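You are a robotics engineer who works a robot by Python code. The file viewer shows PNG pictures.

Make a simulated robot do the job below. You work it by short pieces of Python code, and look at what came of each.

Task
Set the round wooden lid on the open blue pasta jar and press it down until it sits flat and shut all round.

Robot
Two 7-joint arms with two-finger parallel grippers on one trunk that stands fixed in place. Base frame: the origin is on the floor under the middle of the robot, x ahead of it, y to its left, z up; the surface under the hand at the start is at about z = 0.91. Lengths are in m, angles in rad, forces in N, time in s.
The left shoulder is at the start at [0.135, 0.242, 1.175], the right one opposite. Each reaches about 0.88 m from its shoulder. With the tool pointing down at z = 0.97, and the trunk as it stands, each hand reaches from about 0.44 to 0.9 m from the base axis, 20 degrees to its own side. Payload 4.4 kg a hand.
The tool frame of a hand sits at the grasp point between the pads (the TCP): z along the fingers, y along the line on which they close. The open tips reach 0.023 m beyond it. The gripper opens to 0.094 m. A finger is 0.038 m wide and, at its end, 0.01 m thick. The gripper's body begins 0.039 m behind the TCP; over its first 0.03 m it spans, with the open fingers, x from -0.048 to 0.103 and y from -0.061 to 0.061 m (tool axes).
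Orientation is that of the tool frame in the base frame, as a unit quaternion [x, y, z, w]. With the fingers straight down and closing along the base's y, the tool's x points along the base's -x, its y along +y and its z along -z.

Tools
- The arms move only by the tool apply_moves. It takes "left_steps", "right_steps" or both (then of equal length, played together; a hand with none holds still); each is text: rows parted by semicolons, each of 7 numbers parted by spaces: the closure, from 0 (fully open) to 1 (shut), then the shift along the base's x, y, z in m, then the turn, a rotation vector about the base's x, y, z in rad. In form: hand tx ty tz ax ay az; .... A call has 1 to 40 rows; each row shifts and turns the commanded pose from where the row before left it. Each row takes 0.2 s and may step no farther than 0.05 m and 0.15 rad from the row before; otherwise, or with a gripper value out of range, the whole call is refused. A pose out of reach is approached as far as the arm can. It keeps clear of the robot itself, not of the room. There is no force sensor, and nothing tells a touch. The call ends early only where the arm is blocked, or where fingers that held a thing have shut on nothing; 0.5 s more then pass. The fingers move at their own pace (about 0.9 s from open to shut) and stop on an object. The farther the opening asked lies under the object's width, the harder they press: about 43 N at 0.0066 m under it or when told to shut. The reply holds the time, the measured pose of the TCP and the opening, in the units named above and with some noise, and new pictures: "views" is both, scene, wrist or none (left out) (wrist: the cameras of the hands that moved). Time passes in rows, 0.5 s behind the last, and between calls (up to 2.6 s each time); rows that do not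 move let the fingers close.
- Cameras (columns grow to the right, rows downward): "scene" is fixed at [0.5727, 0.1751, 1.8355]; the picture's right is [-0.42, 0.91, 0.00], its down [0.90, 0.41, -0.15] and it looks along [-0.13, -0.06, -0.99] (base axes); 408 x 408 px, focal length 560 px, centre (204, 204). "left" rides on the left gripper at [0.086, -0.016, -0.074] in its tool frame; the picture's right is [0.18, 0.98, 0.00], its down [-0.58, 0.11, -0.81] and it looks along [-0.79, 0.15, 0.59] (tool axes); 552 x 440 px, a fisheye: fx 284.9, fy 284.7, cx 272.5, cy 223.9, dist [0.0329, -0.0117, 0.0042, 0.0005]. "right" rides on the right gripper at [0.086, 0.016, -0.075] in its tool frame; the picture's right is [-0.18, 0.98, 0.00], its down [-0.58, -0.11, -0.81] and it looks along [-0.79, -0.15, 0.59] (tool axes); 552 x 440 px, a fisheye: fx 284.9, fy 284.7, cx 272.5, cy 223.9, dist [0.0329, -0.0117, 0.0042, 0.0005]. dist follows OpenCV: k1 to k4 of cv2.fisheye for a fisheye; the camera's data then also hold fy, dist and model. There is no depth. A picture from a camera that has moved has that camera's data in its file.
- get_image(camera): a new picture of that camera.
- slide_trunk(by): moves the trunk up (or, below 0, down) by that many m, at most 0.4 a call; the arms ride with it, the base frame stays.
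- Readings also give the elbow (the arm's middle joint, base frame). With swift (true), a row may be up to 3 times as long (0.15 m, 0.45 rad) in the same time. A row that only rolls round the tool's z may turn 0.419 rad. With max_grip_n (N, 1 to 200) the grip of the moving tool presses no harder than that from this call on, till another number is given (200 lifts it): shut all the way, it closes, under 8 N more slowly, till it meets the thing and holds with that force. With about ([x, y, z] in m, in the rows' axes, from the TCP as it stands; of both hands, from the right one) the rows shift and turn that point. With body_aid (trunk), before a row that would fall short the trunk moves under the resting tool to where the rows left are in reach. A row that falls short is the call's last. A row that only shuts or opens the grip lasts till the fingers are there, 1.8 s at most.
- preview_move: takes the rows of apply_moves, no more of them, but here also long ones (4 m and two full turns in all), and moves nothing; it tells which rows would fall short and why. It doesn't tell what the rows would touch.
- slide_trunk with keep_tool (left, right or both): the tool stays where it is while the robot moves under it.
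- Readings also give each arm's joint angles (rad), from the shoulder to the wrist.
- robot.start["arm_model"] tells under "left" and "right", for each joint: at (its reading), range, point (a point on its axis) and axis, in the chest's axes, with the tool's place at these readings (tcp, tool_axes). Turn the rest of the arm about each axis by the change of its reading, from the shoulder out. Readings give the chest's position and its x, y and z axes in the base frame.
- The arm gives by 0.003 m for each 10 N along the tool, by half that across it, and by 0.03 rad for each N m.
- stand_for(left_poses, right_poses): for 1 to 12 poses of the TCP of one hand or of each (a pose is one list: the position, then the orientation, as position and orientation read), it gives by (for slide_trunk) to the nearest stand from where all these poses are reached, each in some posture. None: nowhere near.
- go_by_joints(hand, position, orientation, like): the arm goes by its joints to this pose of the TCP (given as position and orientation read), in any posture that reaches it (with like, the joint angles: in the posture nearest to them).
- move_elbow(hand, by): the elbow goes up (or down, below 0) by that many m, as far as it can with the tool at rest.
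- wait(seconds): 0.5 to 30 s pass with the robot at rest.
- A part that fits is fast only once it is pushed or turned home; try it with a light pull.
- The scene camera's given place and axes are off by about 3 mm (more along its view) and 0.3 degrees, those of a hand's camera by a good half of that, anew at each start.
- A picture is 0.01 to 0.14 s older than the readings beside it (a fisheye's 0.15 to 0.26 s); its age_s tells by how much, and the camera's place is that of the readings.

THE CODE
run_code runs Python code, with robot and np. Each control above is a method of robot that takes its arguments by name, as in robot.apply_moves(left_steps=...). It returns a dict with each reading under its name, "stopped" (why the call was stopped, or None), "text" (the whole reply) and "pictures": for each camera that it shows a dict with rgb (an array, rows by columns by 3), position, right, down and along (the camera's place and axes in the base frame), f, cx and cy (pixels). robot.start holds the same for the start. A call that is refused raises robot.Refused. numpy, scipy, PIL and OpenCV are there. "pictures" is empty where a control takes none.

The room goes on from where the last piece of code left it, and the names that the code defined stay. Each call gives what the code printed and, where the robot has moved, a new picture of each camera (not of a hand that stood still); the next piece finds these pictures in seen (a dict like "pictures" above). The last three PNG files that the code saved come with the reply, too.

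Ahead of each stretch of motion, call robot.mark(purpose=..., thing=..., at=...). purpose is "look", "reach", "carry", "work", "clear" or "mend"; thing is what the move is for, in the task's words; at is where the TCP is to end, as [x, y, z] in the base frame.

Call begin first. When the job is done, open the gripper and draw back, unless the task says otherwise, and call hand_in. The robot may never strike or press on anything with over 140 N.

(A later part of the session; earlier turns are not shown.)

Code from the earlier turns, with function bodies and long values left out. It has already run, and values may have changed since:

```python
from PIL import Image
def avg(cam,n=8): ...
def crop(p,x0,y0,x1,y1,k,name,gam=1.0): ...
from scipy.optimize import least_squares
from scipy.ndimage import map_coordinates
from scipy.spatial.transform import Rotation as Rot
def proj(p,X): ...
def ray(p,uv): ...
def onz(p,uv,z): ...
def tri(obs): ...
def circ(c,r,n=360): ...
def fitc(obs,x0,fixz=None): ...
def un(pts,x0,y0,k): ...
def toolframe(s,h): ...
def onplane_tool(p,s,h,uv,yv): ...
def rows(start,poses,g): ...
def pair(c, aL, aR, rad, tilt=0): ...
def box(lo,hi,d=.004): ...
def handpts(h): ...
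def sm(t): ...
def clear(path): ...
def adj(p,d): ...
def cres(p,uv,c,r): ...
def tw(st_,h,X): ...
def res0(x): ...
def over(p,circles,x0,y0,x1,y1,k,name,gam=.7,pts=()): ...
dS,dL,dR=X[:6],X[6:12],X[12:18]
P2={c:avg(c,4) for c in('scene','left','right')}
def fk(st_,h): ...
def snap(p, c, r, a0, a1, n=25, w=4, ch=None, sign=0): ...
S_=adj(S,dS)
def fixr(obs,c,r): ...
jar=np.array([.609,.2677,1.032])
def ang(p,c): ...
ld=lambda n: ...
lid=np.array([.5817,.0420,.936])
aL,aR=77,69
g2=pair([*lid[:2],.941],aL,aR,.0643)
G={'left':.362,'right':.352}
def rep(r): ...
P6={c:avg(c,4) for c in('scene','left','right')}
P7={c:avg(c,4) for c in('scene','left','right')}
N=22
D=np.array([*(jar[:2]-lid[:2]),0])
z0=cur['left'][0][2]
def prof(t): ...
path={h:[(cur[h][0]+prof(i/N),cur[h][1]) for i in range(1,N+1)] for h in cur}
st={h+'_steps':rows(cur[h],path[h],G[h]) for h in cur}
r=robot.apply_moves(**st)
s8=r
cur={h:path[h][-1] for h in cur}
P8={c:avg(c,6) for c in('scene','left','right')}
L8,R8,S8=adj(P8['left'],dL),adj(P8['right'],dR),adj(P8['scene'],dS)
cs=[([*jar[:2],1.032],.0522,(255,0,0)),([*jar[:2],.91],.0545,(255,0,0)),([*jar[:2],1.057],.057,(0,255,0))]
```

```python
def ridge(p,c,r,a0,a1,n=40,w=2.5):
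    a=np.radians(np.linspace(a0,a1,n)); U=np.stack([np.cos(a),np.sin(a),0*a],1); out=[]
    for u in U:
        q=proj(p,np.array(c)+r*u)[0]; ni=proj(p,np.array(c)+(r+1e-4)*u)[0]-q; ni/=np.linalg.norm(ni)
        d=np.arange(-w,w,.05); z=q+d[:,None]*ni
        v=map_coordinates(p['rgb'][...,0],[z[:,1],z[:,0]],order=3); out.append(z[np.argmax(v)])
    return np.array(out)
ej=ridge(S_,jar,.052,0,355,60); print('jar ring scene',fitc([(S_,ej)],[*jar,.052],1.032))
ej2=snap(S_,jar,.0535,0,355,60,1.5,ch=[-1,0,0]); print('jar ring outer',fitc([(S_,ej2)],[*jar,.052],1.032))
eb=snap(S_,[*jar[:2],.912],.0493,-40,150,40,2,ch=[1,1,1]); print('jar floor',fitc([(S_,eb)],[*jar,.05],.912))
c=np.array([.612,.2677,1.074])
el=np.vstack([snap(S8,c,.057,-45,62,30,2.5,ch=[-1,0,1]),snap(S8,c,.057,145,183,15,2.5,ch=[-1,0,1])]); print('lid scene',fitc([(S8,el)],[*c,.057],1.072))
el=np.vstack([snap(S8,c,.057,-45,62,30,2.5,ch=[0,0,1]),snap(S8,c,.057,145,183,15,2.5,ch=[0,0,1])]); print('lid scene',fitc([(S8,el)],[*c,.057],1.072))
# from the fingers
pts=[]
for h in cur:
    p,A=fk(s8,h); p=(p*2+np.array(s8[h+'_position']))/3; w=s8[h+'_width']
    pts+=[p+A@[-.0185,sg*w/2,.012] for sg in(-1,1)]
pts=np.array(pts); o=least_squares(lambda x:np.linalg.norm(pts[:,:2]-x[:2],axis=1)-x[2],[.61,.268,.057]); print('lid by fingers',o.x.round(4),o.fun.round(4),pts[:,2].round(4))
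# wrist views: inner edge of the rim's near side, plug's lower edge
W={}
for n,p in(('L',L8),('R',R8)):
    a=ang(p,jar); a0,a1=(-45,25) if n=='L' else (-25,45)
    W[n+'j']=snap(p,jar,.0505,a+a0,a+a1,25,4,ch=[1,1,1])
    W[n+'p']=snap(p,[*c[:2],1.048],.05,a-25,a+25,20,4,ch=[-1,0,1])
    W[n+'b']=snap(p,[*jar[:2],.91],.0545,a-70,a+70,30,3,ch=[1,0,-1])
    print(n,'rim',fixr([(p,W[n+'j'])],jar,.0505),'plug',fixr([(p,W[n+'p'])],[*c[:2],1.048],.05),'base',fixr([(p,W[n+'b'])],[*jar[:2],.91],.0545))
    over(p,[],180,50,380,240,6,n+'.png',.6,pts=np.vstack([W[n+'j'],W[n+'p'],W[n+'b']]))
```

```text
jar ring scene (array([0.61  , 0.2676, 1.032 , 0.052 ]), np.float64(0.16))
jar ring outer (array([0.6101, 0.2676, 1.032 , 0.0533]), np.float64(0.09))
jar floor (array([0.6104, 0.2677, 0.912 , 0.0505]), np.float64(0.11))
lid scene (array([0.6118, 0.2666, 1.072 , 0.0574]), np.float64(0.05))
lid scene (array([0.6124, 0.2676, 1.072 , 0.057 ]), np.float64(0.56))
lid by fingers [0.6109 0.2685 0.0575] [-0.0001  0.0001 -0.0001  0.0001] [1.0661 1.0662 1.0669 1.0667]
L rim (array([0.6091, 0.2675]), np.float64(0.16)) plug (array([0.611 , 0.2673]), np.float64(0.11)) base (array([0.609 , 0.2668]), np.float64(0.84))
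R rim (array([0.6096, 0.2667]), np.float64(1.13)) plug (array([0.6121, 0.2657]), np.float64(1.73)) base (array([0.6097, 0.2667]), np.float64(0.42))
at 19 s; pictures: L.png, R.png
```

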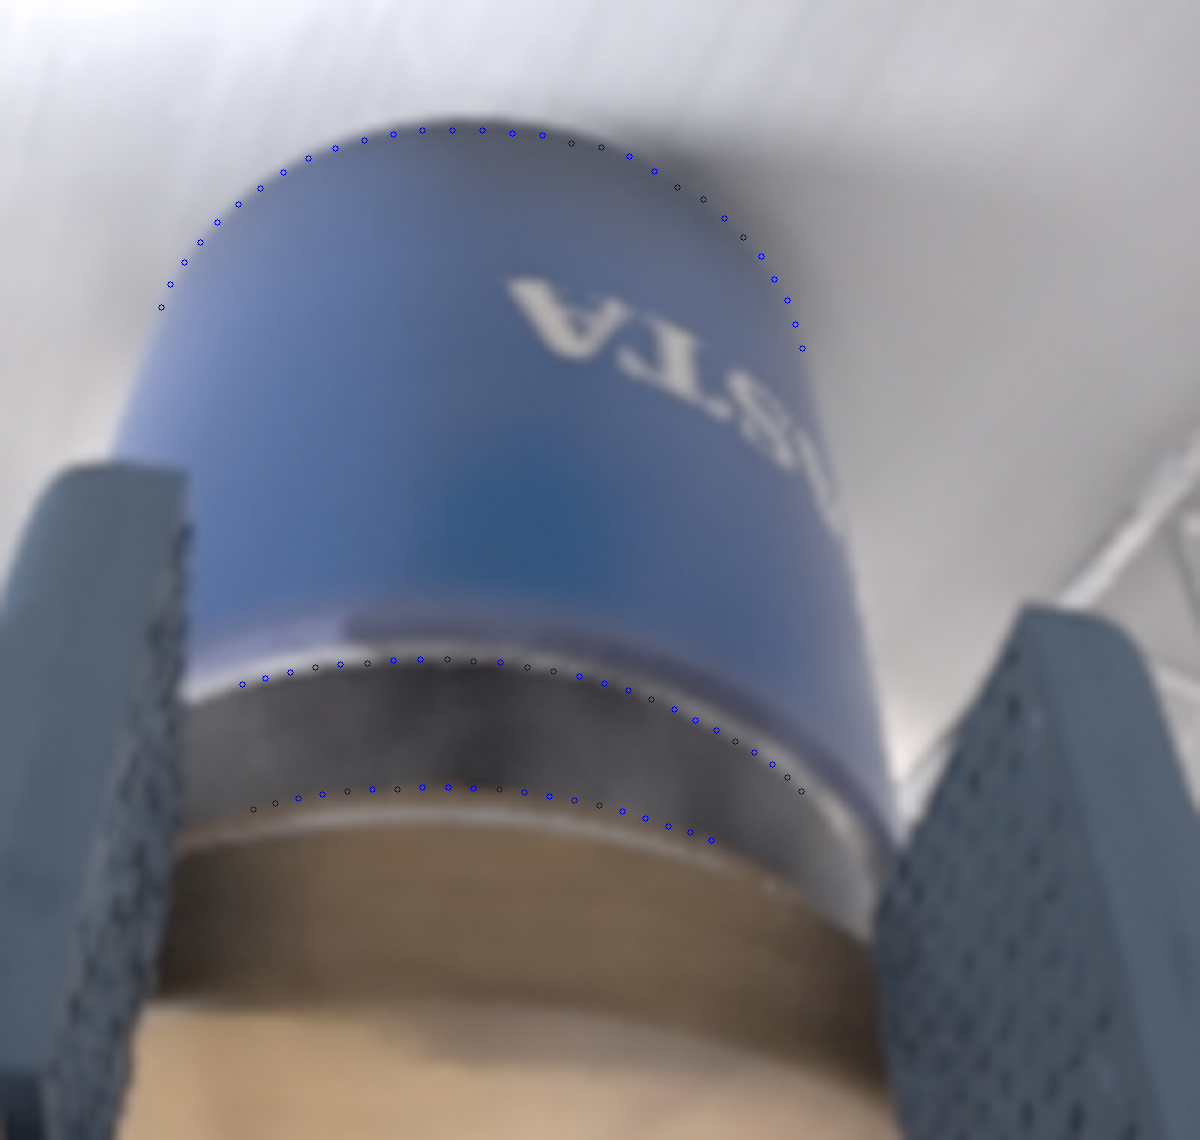

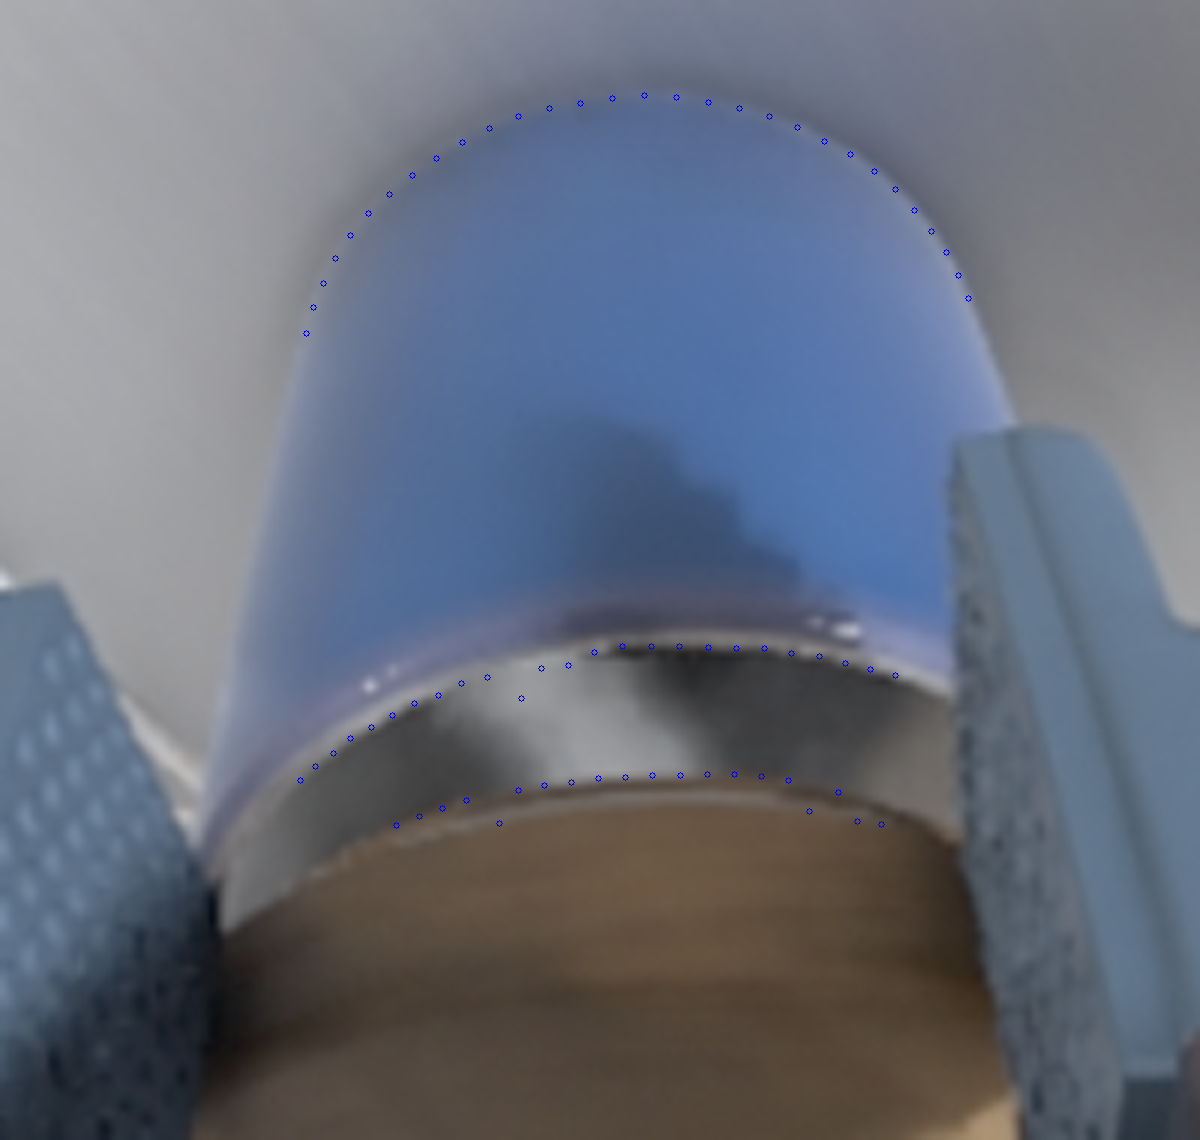

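```python
dxy=np.array([-.0019,.0007,0])
path={h:[(cur[h][0]+dxy*a+[0,0,-z],cur[h][1]) for a,z in((.6,.003),(1,.008),(1,.013),(1,.017),(1,.021),(1,.025))] for h in cur}
robot.mark(purpose='carry',thing='round wooden lid',at=[round(float(v),4) for v in path['right'][-1][0]])
r=robot.apply_moves(**{h+'_steps':rows(cur[h],path[h],G[h]) for h in cur})
print(r['stopped'],r['time']); s9=r; cur={h:path[h][-1] for h in cur}; rep(r)
P9={c:avg(c,6) for c in('scene','left','right')}
Image.fromarray(np.vstack([np.hstack([crop(P[h],170,130,380,280,4,None,.5) for h in('left','right')]) for P in(P8,P9)])).save('a.png')
S9=adj(P9['scene'],dS); c=np.array([.61,.2676,1.048])
el=np.vstack([snap(S9,c,.057,-45,62,30,2.5,ch=[-1,0,1]),snap(S9,c,.057,145,183,15,2.5,ch=[-1,0,1])]); print('lid scene',fitc([(S9,el)],[*c,.057],1.048))
```

```text
None 20.6
left cmd [0.5926 0.3311 1.054 ] fk [0.593  0.3342 1.0561] dev tool mm [ 3.   1.1 -2.1] [ 2.1  0.4 -1.9] rot [ 0.009  -0.0072  0.011 ] 0.0599
right cmd [0.5841 0.2084 1.054 ] fk [0.5841 0.2057 1.0532] dev tool mm [ 2.5 -1.1  0.8] [ 2.3 -1.2  1.4] rot [-0.0085 -0.0014 -0.009 ] 0.061
lid scene (array([0.6103, 0.2673, 1.048 , 0.0577]), np.float64(0.1))
at 21 s; pictures: scene, right, left, a.png
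```

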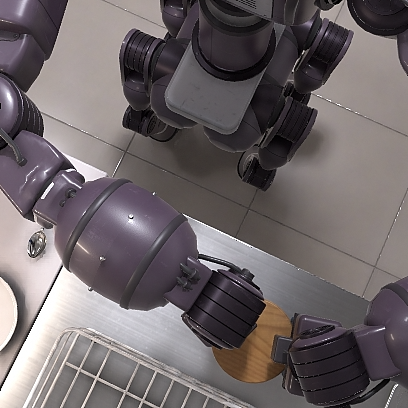

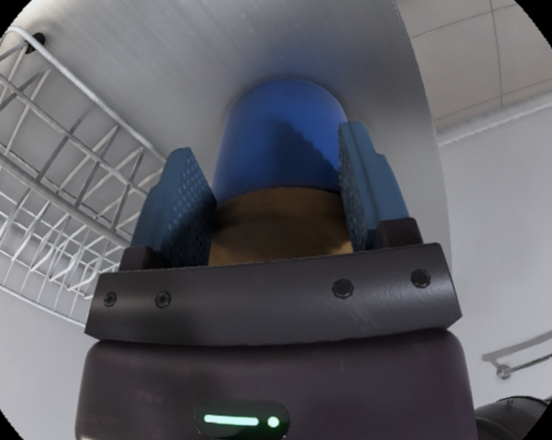

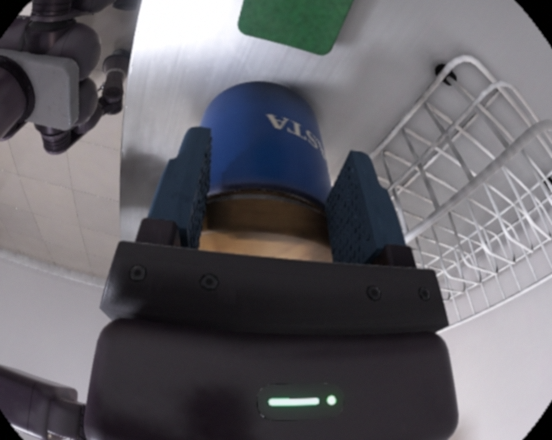

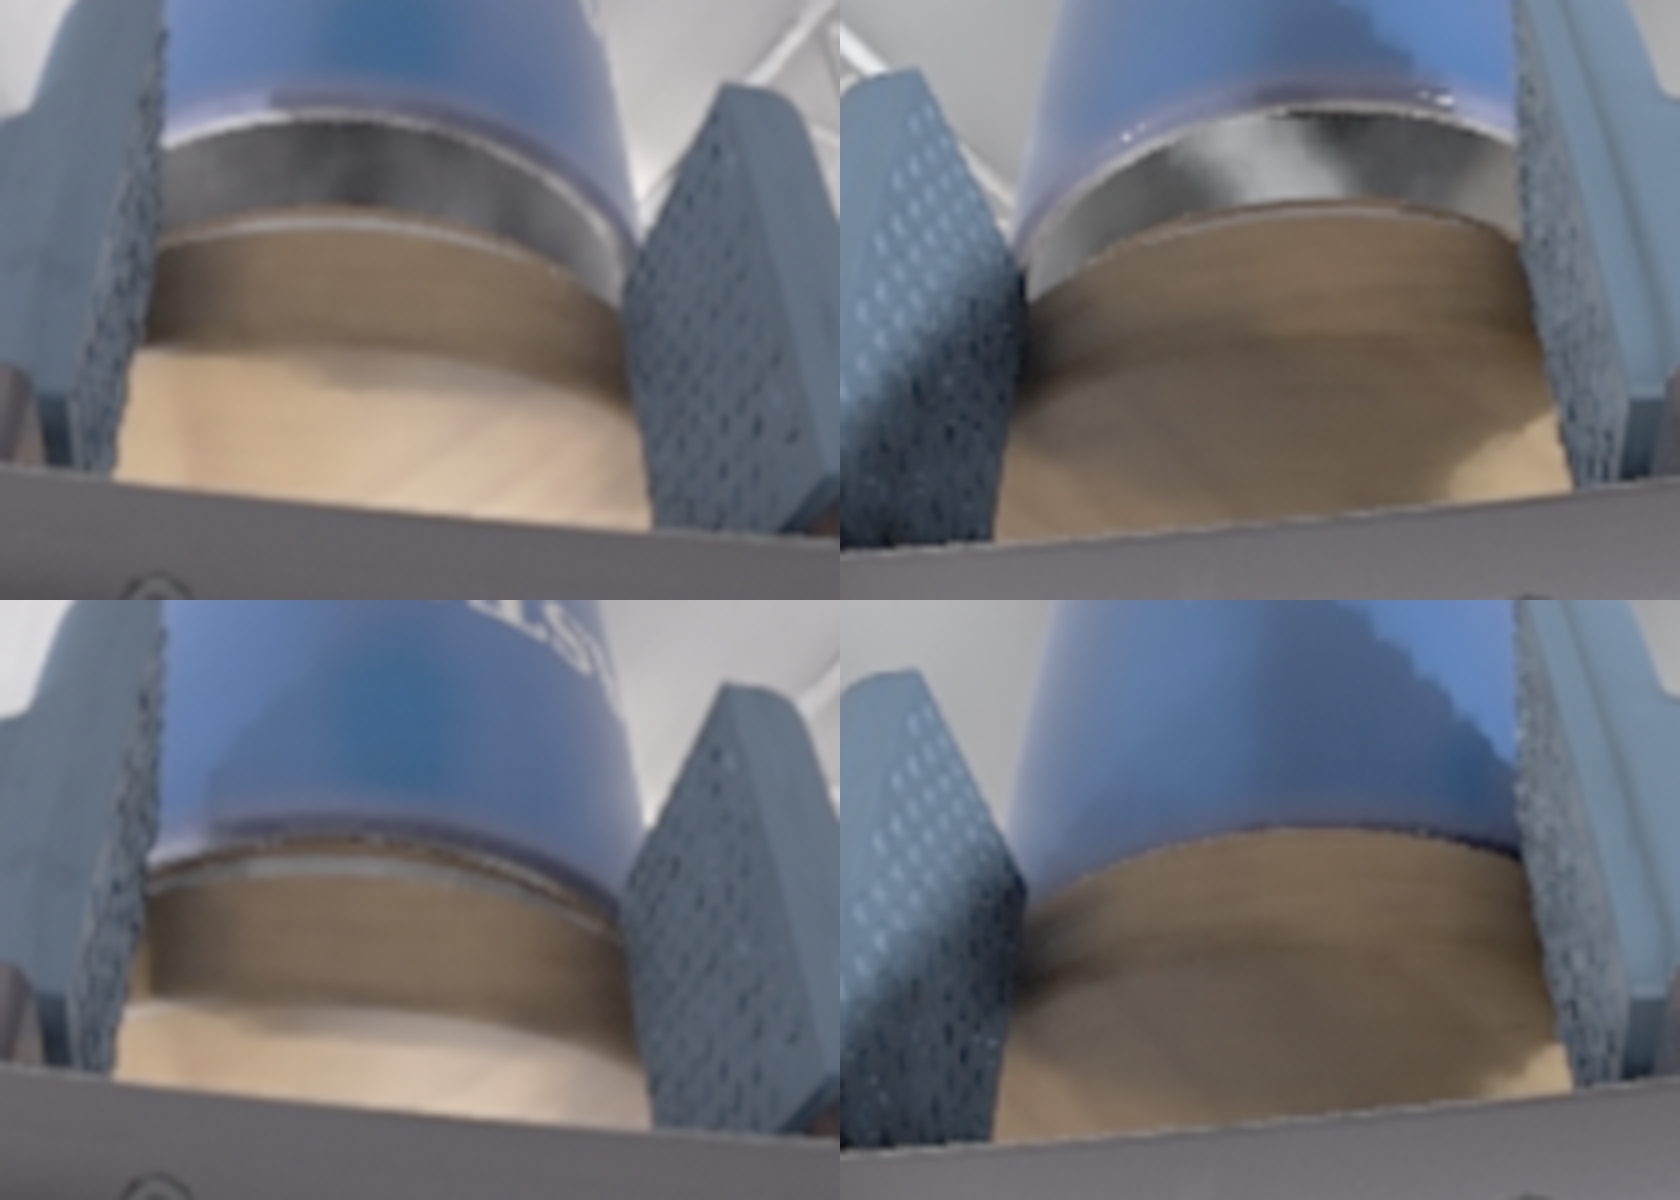

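```python
L9,R9=adj(P9['left'],dL),adj(P9['right'],dR)
crop(L9,195,160,345,270,10,'a.png',.45);crop(R9,205,155,355,265,10,'b.png',.45)
for n,p in(('L',L9),('R',R9)):
    a=ang(p,jar)
    e=snap(p,[*jar[:2],.91],.0545,a-70,a+70,30,3,ch=[1,0,-1]); print(n,'base',fixr([(p,e)],[*jar[:2],.91],.0545))
def edgez(p,uv,c,r):
    out=[]
    for d in ray(p,uv):
        o=p['position'][:2]-c; a=d[:2]@d[:2]; b=o@d[:2]; t=(-b-np.sqrt(b*b-a*(o@o-r*r)))/a; Y=p['position']+t*d
        out.append((np.degrees(np.arctan2(Y[1]-c[1],Y[0]-c[0])),Y[2]))
    return np.array(out)
print(edgez(L8,un([(165,250),(250,230),(330,226),(450,240),(550,275),(615,310)],170,130,4),np.array([.611,.2668]),.0574).round(4).T)
print(edgez(R8,un([(195,305),(290,255),(400,225),(500,215),(600,222),(670,248)],170,130,4),np.array([.6115,.266]),.0574).round(4).T)
print(edgez(L9,un([(155,300),(250,279),(330,274),(450,283),(550,313),(615,345)],170,130,4),np.array([.6093,.268]),.0574).round(4).T)
print(edgez(R9,un([(195,305),(290,258),(400,232),(500,226),(600,236),(670,255)],170,130,4),np.array([.6098,.2672]),.0574).round(4).T)
```

```text
L base (array([0.6086, 0.2672]), np.float64(0.84))
R base (array([0.609 , 0.2678]), np.float64(0.55))
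[[133.8569 122.3228 112.2882  97.1994  82.8875  70.871 ]
 [  1.0595   1.0589   1.0589   1.059    1.0595   1.0593]]
[[ -81.2176  -96.4578 -110.3615 -121.9924 -133.9077 -142.8516]
 [   1.0605    1.0599    1.0593    1.0588    1.0585    1.0602]]
[[135.0682 122.5335 112.891   98.404   84.7689  73.6348]
 [  1.0446   1.0442   1.044    1.0437   1.044    1.0441]]
[[ -81.8499  -97.03   -110.9149 -122.513  -134.3792 -143.5308]
 [   1.0349    1.0345    1.0344    1.0345    1.0346    1.0351]]
at 21 s; pictures: a.png, b.png
```

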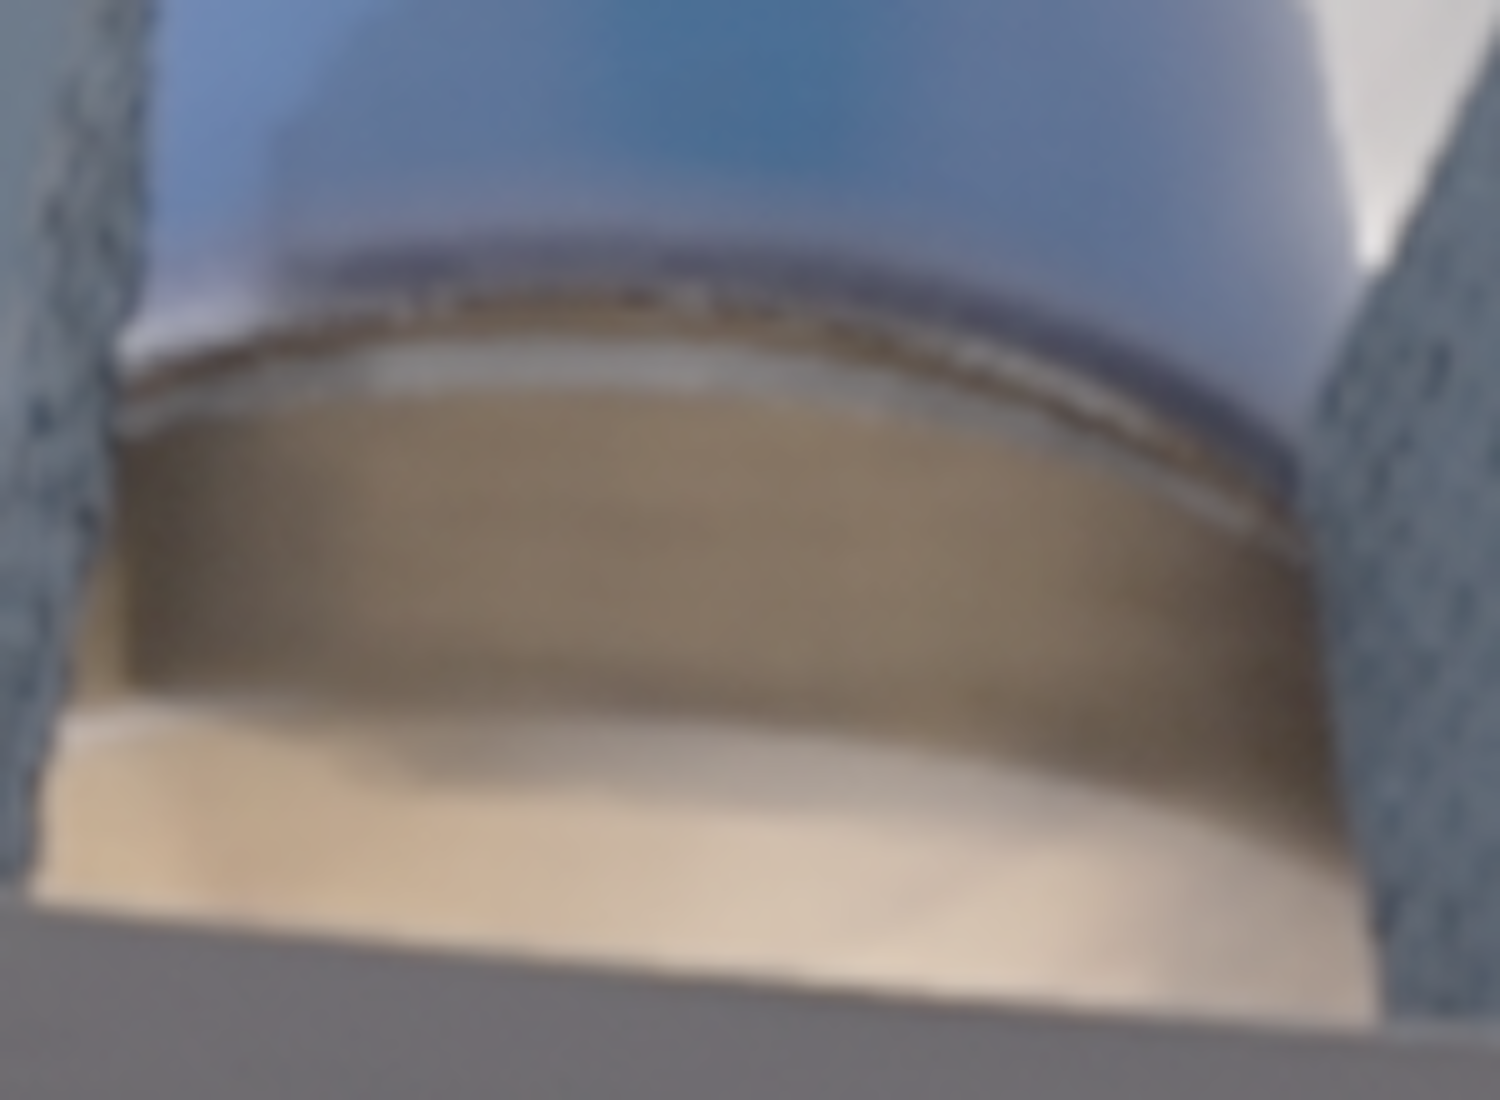

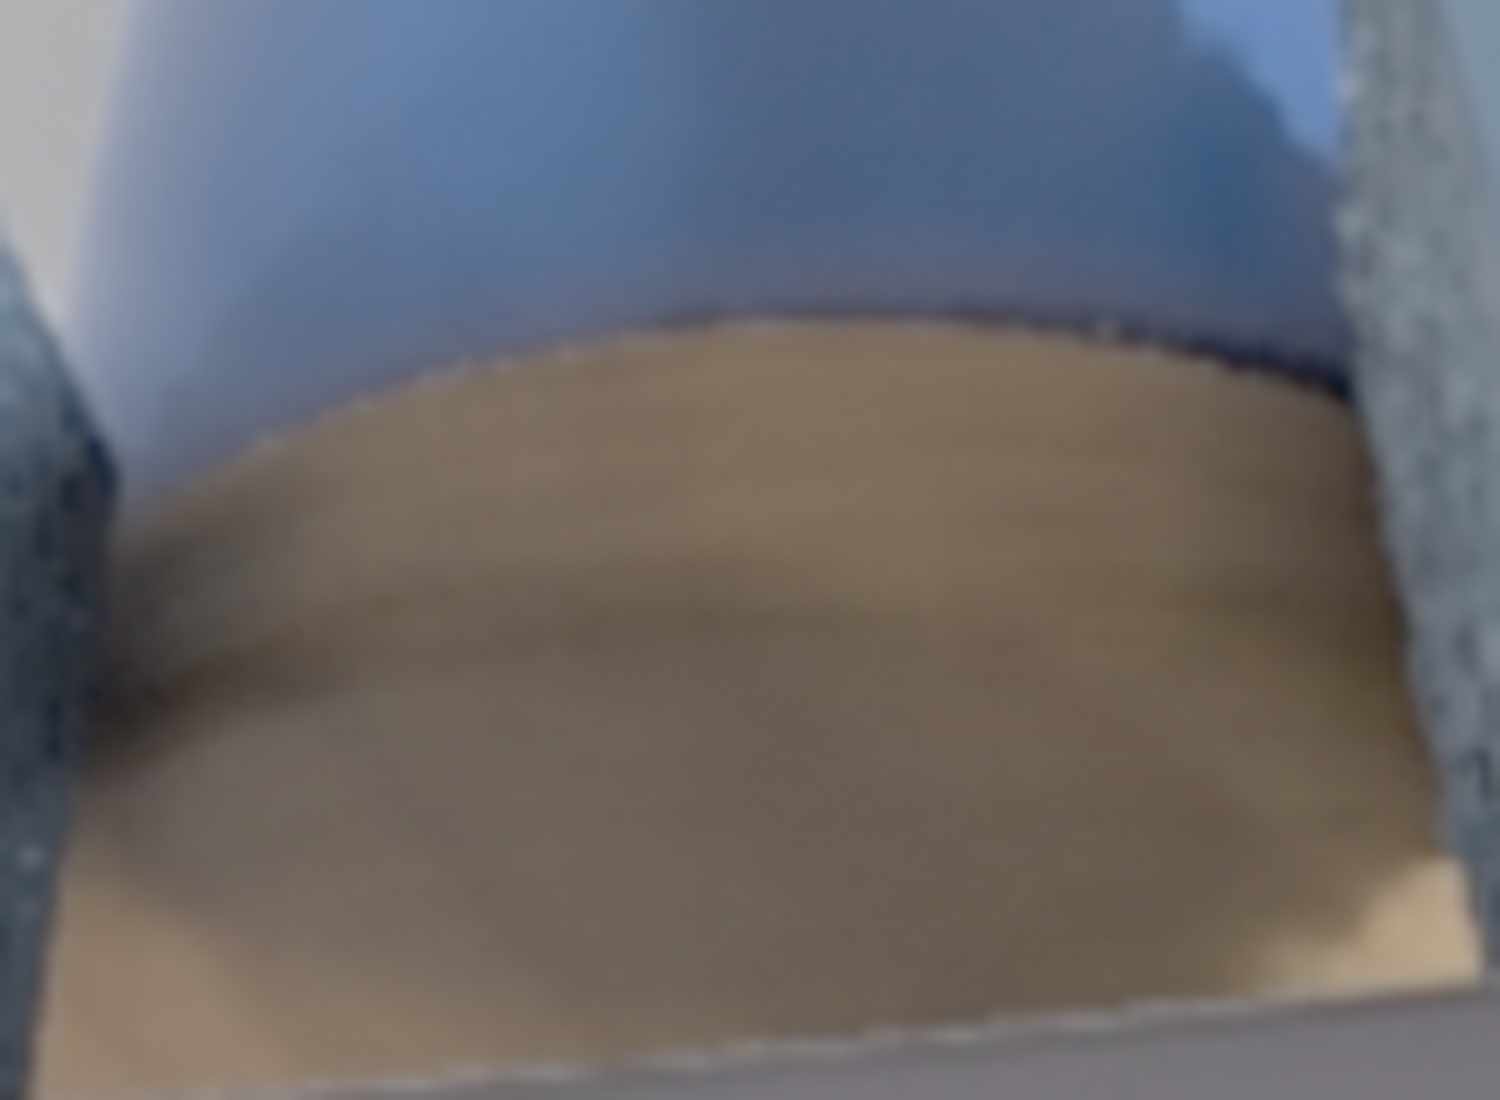

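```python
dxy=np.array([.0007,-.0024,0])
path={h:[(cur[h][0]+dxy*a+[0,0,-z*(h=='left')],cur[h][1]) for a,z in((.35,0),(.7,0),(1,0),(1,.002))] for h in cur}
robot.mark(purpose='work',thing='round wooden lid',at=[round(float(v),4) for v in path['right'][-1][0]])
r=robot.apply_moves(**{h+'_steps':rows(cur[h],path[h],G[h]) for h in cur})
print(r['stopped'],r['time']); s10=r; cur={h:path[h][-1] for h in cur}; rep(r)
P10={c:avg(c,6) for c in('scene','left','right')}
Image.fromarray(np.vstack([np.hstack([crop(P[h],170,130,380,280,4,None,.5) for h in('left','right')]) for P in(P9,P10)])).save('a.png')
def lidscene(P,z=1.05):
    Sx=adj(P['scene'],dS); c=np.array([.61,.2665,z])
    el=np.vstack([snap(Sx,c,.0574,-45,62,30,2.5,ch=[-1,0,1]),snap(Sx,c,.0574,145,183,15,2.5,ch=[-1,0,1])]); print('lid scene',fitc([(Sx,el)],[*c,.057],z))
    for n,p in(('L',adj(P['left'],dL)),('R',adj(P['right'],dR))):
        a=ang(p,jar); e=snap(p,[*jar[:2],.91],.0545,a-70,a+70,30,4,ch=[1,0,-1]); print(n,'base',fixr([(p,e)],[*jar[:2],.91],.0545))
lidscene(P10)
```

```text
None 21.8
left cmd [0.5933 0.3287 1.052 ] fk [0.5933 0.3326 1.0513] dev tool mm [3.9 0.9 0.7] [3.4 1.8 2.2] rot [0.0106 0.0022 0.0085] 0.0599
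right cmd [0.5848 0.206  1.054 ] fk [0.5859 0.2041 1.054 ] dev tool mm [ 1.4 -1.8  0. ] [ 0.2 -0.9  0.4] rot [-0.0073 -0.0004 -0.0117] 0.0612
lid scene (array([0.6104, 0.2659, 1.05  , 0.0574]), np.float64(0.11))
L base (array([0.6106, 0.2665]), np.float64(0.91))
R base (array([0.6093, 0.2676]), np.float64(0.47))
at 22 s; pictures: scene, left, a.png
```

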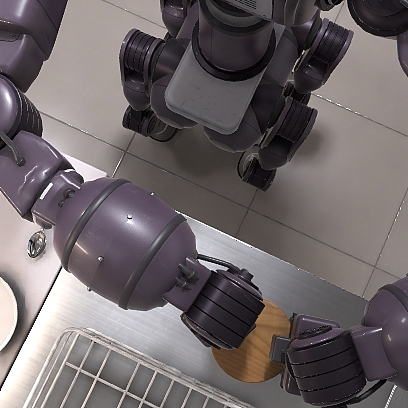

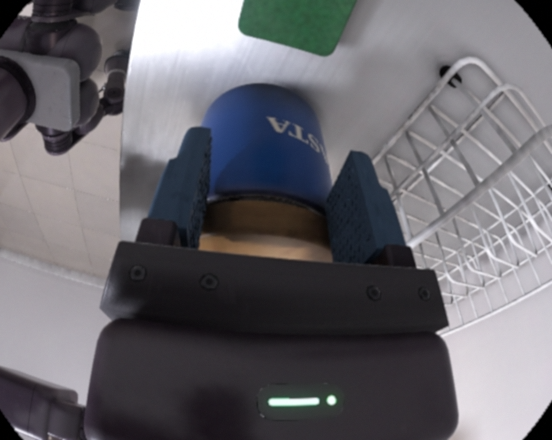

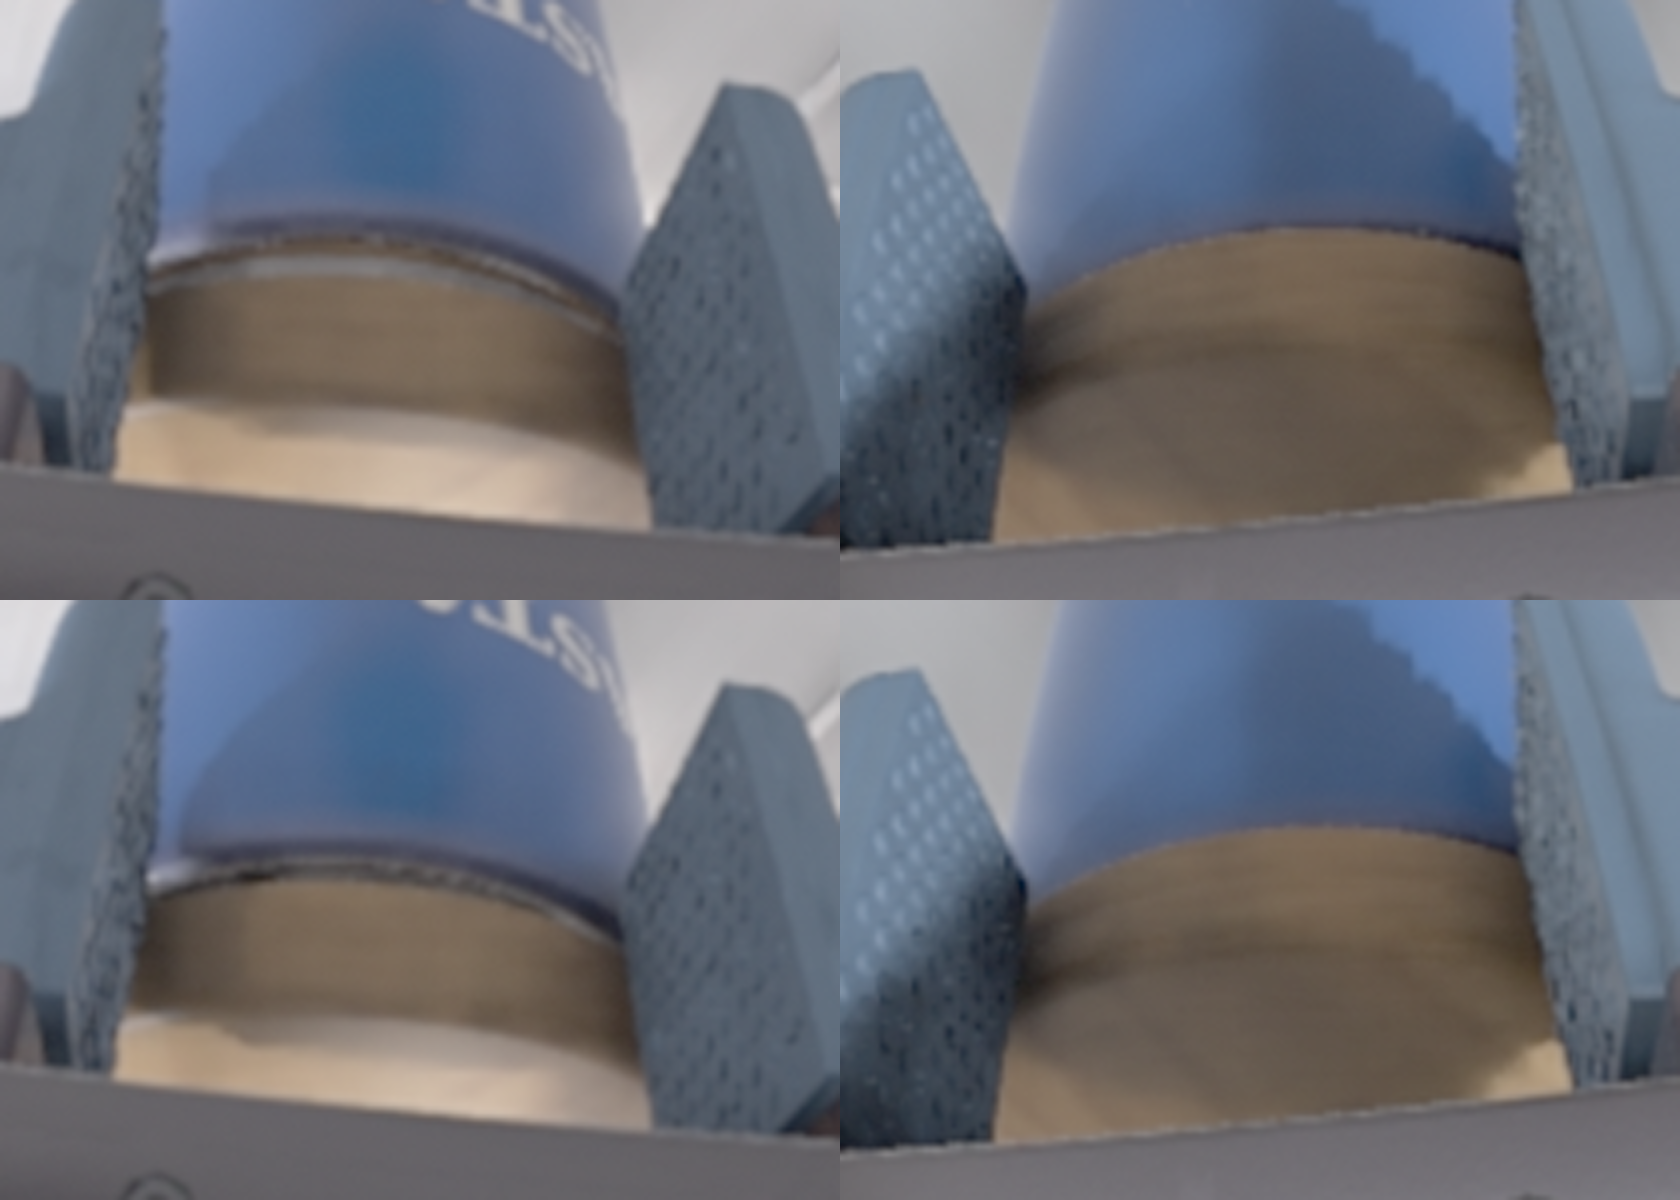

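```python
dxy=np.array([-.0002,.0009,0]); dz={'left':(.0025,.005,.0075,.0095),'right':(0,.0005,.002,.004)}
path={h:[(cur[h][0]+dxy*a+[0,0,-z],cur[h][1]) for a,z in zip((.5,1,1,1),dz[h])] for h in cur}
robot.mark(purpose='work',thing='round wooden lid',at=[round(float(v),4) for v in path['right'][-1][0]])
r=robot.apply_moves(**{h+'_steps':rows(cur[h],path[h],G[h]) for h in cur})
print(r['stopped'],r['time']); s11=r; cur={h:path[h][-1] for h in cur}; rep(r)
P11={c:avg(c,6) for c in('scene','left','right')}
Image.fromarray(np.vstack([np.hstack([crop(P[h],170,130,380,280,4,None,.5) for h in('left','right')]) for P in(P10,P11)])).save('a.png')
lidscene(P11,1.047)
def flange(P,z=1.034,cL=(.6093,.2672),cR=(.6098,.2668),span=25):
    for n,p,c in(('L',adj(P['left'],dL),cL),('R',adj(P['right'],dR),cR)):
        a=ang(p,jar); o=-6 if n=='L' else 6
        e=snap(p,[*c,z],.0574,a+o-span,a+o+span,9,7,ch=[-1,0,1]); print(n,edgez(p,e,np.array(c),.0574)[:,1].round(4))
flange(P10); flange(P11)
```

```text
None 23.0
left cmd [0.5931 0.3296 1.0425] fk [0.5933 0.3324 1.0442] dev tool mm [ 2.8  0.8 -1.7] [ 2.9  0.2 -1.3] rot [ 0.0038 -0.0045  0.0075] 0.0599
right cmd [0.5846 0.2069 1.05  ] fk [0.5852 0.2052 1.0519] dev tool mm [ 1.3 -1.2 -1.9] [ 1.2  0.1 -1.4] rot [-0.0042 -0.0025 -0.0088] 0.0612
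lid scene (array([0.6099, 0.2663, 1.047 , 0.0575]), np.float64(0.08))
L base (array([0.6107, 0.2659]), np.float64(0.71))
R base (array([0.6095, 0.2678]), np.float64(0.48))
L [1.0383 1.0336 1.0342 1.034  1.0341 1.0348 1.0349 1.0341 1.031 ]
R [1.0336 1.0336 1.0335 1.0332 1.0328 1.0328 1.0326 1.0325 1.0323]
L [1.0348 1.0348 1.035  1.0351 1.0351 1.0354 1.0355 1.0356 1.0356]
R [1.0329 1.0329 1.0331 1.0331 1.033  1.0331 1.0331 1.0332 1.0334]
at 23 s; pictures: scene, left, a.png
```

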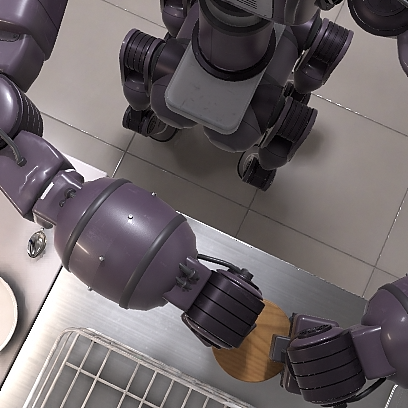

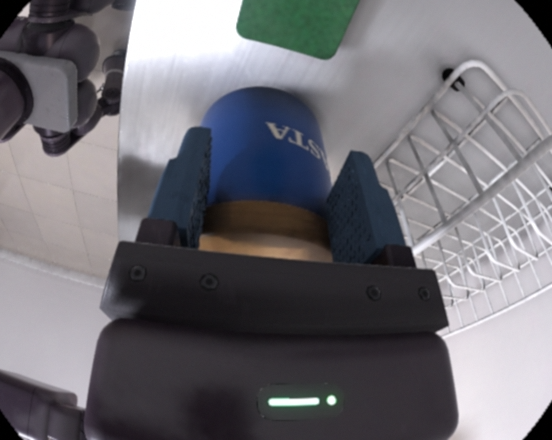

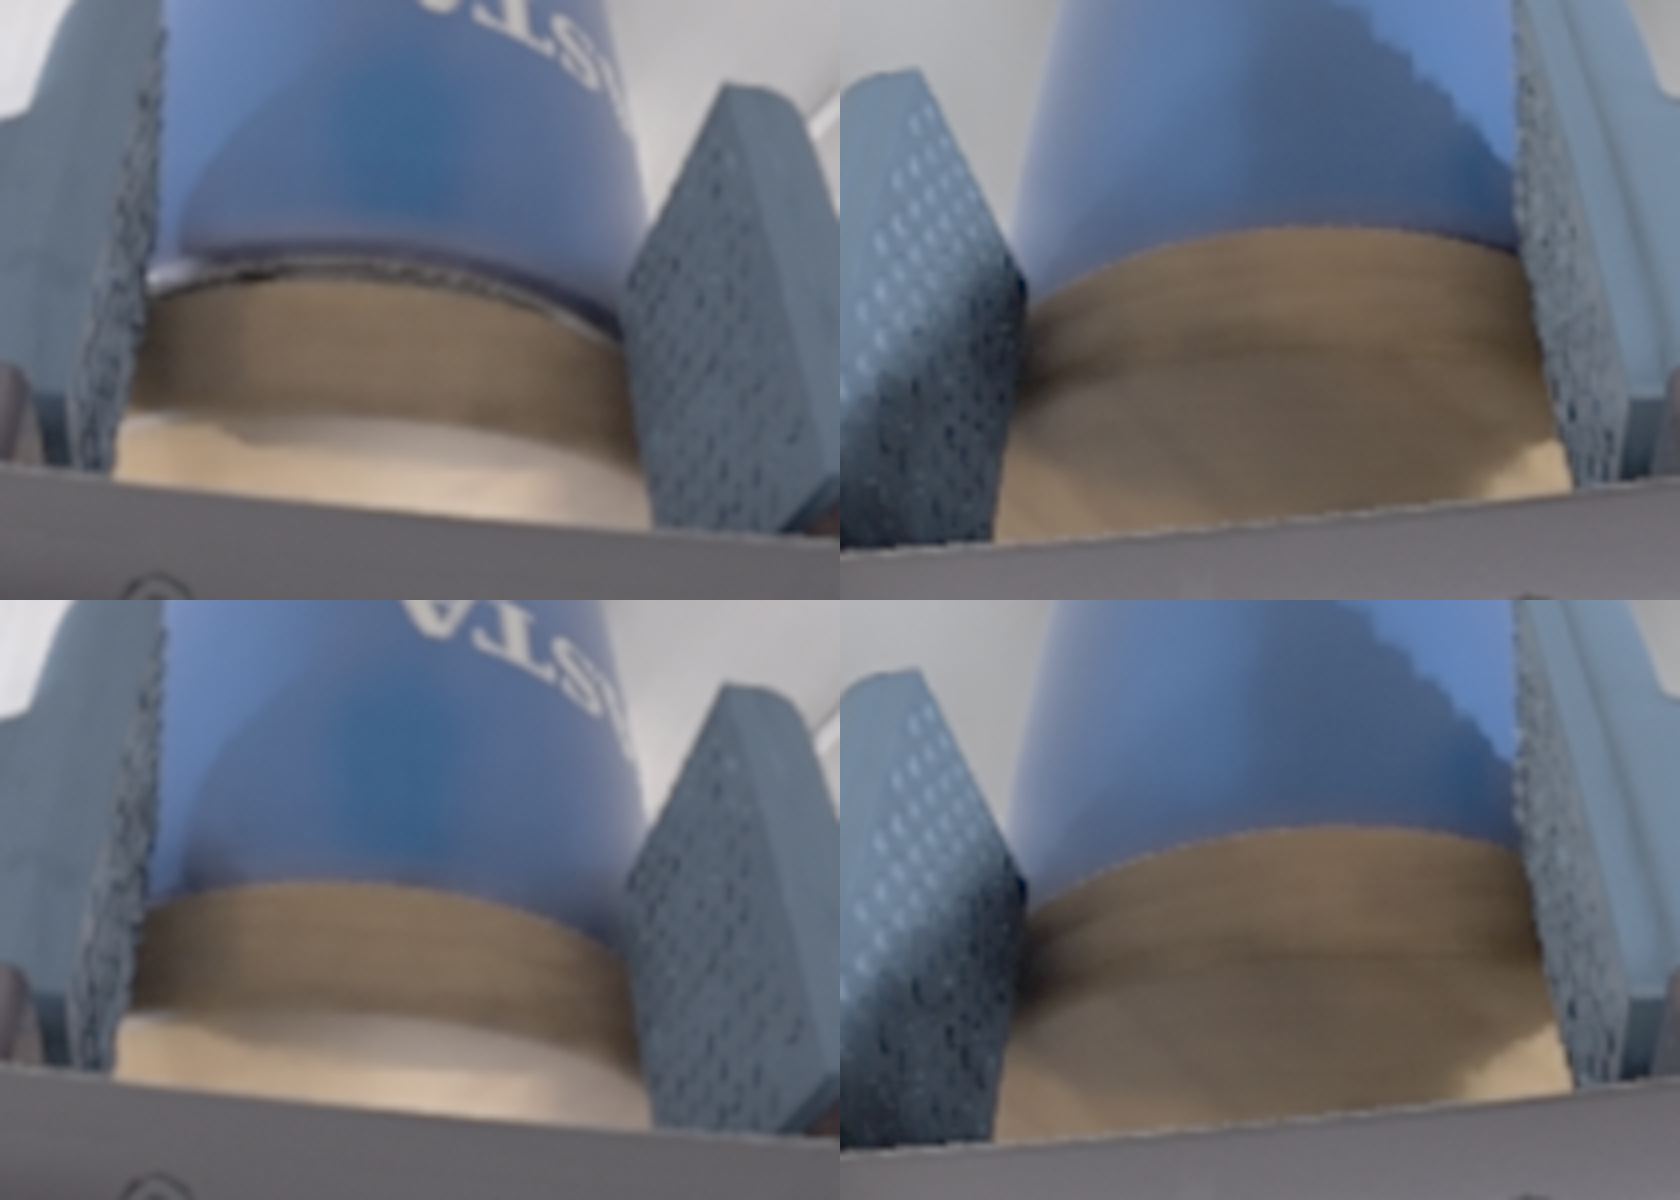

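```python
cj=np.array([.6082,.2673])   # the lid's centre in terms of the commanded poses
def P_(rad,z,dx=0): return pair([cj[0]+dx,cj[1],z],aL,aR,rad)
zs={'left':(1.0445,1.053,1.067,1.079),'right':(1.052,1.058,1.069,1.079)}
path={}
for h in cur:
    path[h]=[P_(rd,z)[h] for rd,z in zip((.070,.074,.074,.073),zs[h])]
    path[h]+=[P_(rd,z,dx)[h] for rd,z,dx in((.068,1.083,.004),(.062,1.082,.008),(.060,1.078,.010),(.060,1.074,.010),(.060,1.071,.010),(.060,1.068,.010),(.060,1.065,.010),(.060,1.0625,.010))]
clear(path)
g={h:[G[h]]*2+[.574-(.01 if h=='right' else 0)]*10 for h in cur}
st={h+'_steps':rows(cur[h],path[h],g[h]) for h in cur}
pv=robot.preview_move(**st)['text']; print(pv)
if pv=='every row is in reach':
    robot.mark(purpose='work',thing='round wooden lid',at=[round(float(v),4) for v in P_(.06,1.071,.01)['right'][0]])
    r=robot.apply_moves(**st)
    print(r['text']); s12=r; cur={h:path[h][-1] for h in cur}; G={h:g[h][-1] for h in cur}; rep(r)
    P12={c:avg(c,6) for c in('scene','left','right')}
    Image.fromarray(np.hstack([crop(P12[h],170,50,380,280,4,None,.5) for h in('left','right')])).save('a.png')
    lidscene(P12,1.047); flange(P12,span=15)
```

```text
0 [0.592 0.336 1.044] [0.583 0.202 1.052] hands 0.030 jar 0.013 rack 0.042
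1 [0.592 0.339 1.053] [0.582 0.198 1.058] hands 0.037 jar 0.016 rack 0.043
2 [0.592 0.339 1.067] [0.582 0.198 1.069] hands 0.038 jar 0.018 rack 0.044
3 [0.592 0.338 1.079] [0.582 0.199 1.079] hands 0.036 jar 0.026 rack 0.047
4 [0.597 0.334 1.083] [0.588 0.204 1.083] hands 0.026 jar 0.027 rack 0.045
5 [0.602 0.328 1.082] [0.594 0.209 1.082] hands 0.014 jar 0.024 rack 0.040
6 [0.605 0.326 1.078] [0.597 0.211 1.078] hands 0.011 jar 0.020 rack 0.036
7 [0.605 0.326 1.074] [0.597 0.211 1.074] hands 0.011 jar 0.016 rack 0.034
8 [0.605 0.326 1.071] [0.597 0.211 1.071] hands 0.011 jar 0.013 rack 0.032
9 [0.605 0.326 1.068] [0.597 0.211 1.068] hands 0.011 jar 0.010 rack 0.031
10 [0.605 0.326 1.065] [0.597 0.211 1.065] hands 0.011 jar 0.007 rack 0.030
11 [0.605 0.326 1.062] [0.597 0.211 1.062] hands 0.011 jar 0.005 rack 0.030
every row is in reach
time: 25.7
left_position: [0.6037, 0.3257, 1.074]
left_orientation: [0.621, 0.783, -0.002, 0.003]
left_width: 0.0402
left_joint angles: [1.351, 1.401, -0.908, 1.883, 1.653, -1.646, -0.534]
left_elbow: [0.3449, 0.5546, 1.2031]
right_position: [0.5948, 0.2112, 1.0743]
right_orientation: [-0.566, 0.825, 0.004, 0.005]
right_width: 0.0404
right_joint angles: [1.925, 0.173, -1.218, 1.152, -1.555, 1.627, -2.965]
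right_elbow: [0.502, -0.1216, 1.2092]
left joints allow a turn about the tool's z of: [2.443, -2.269]
right joints allow a turn about the tool's z of: [2.269, 0.0]
trunk travel left (down, up): [-0.185, 0.204]
chest position: [0.0954, 0.0002, 1.1768]
chest axes: [[0.9665, 0.0002, -0.2568], [0.0, 1.0, 0.0008], [0.2568, -0.0007, 0.9665]]
left cmd [0.6047 0.3258 1.0625] fk [0.6042 0.3267 1.0724] dev tool mm [ 1.1 -0.3 -9.9] [  0.2  -1.  -11.5] rot [-0.0052 -0.0011  0.0014] 0.0402
right cmd [0.5967 0.2113 1.0625] fk [0.5968 0.2125 1.0733] dev tool mm [ -1.1   0.4 -10.8] [  0.8   1.7 -11.8] rot [ 0.0117 -0.003  -0.0025] 0.0404
lid scene (array([0.6096, 0.2656, 1.047 , 0.0576]), np.float64(0.55))
L base (array([0.6089, 0.2657]), np.float64(0.86))
R base (array([0.6099, 0.2683]), np.float64(0.51))
L [1.0346 1.0347 1.0346 1.0345 1.0344 1.0344 1.0344 1.0344 1.0347]
R [1.0346 1.0345 1.0347 1.0347 1.0347 1.0347 1.0349 1.0349 1.035 ]
at 26 s; pictures: scene, right, left, a.png
```

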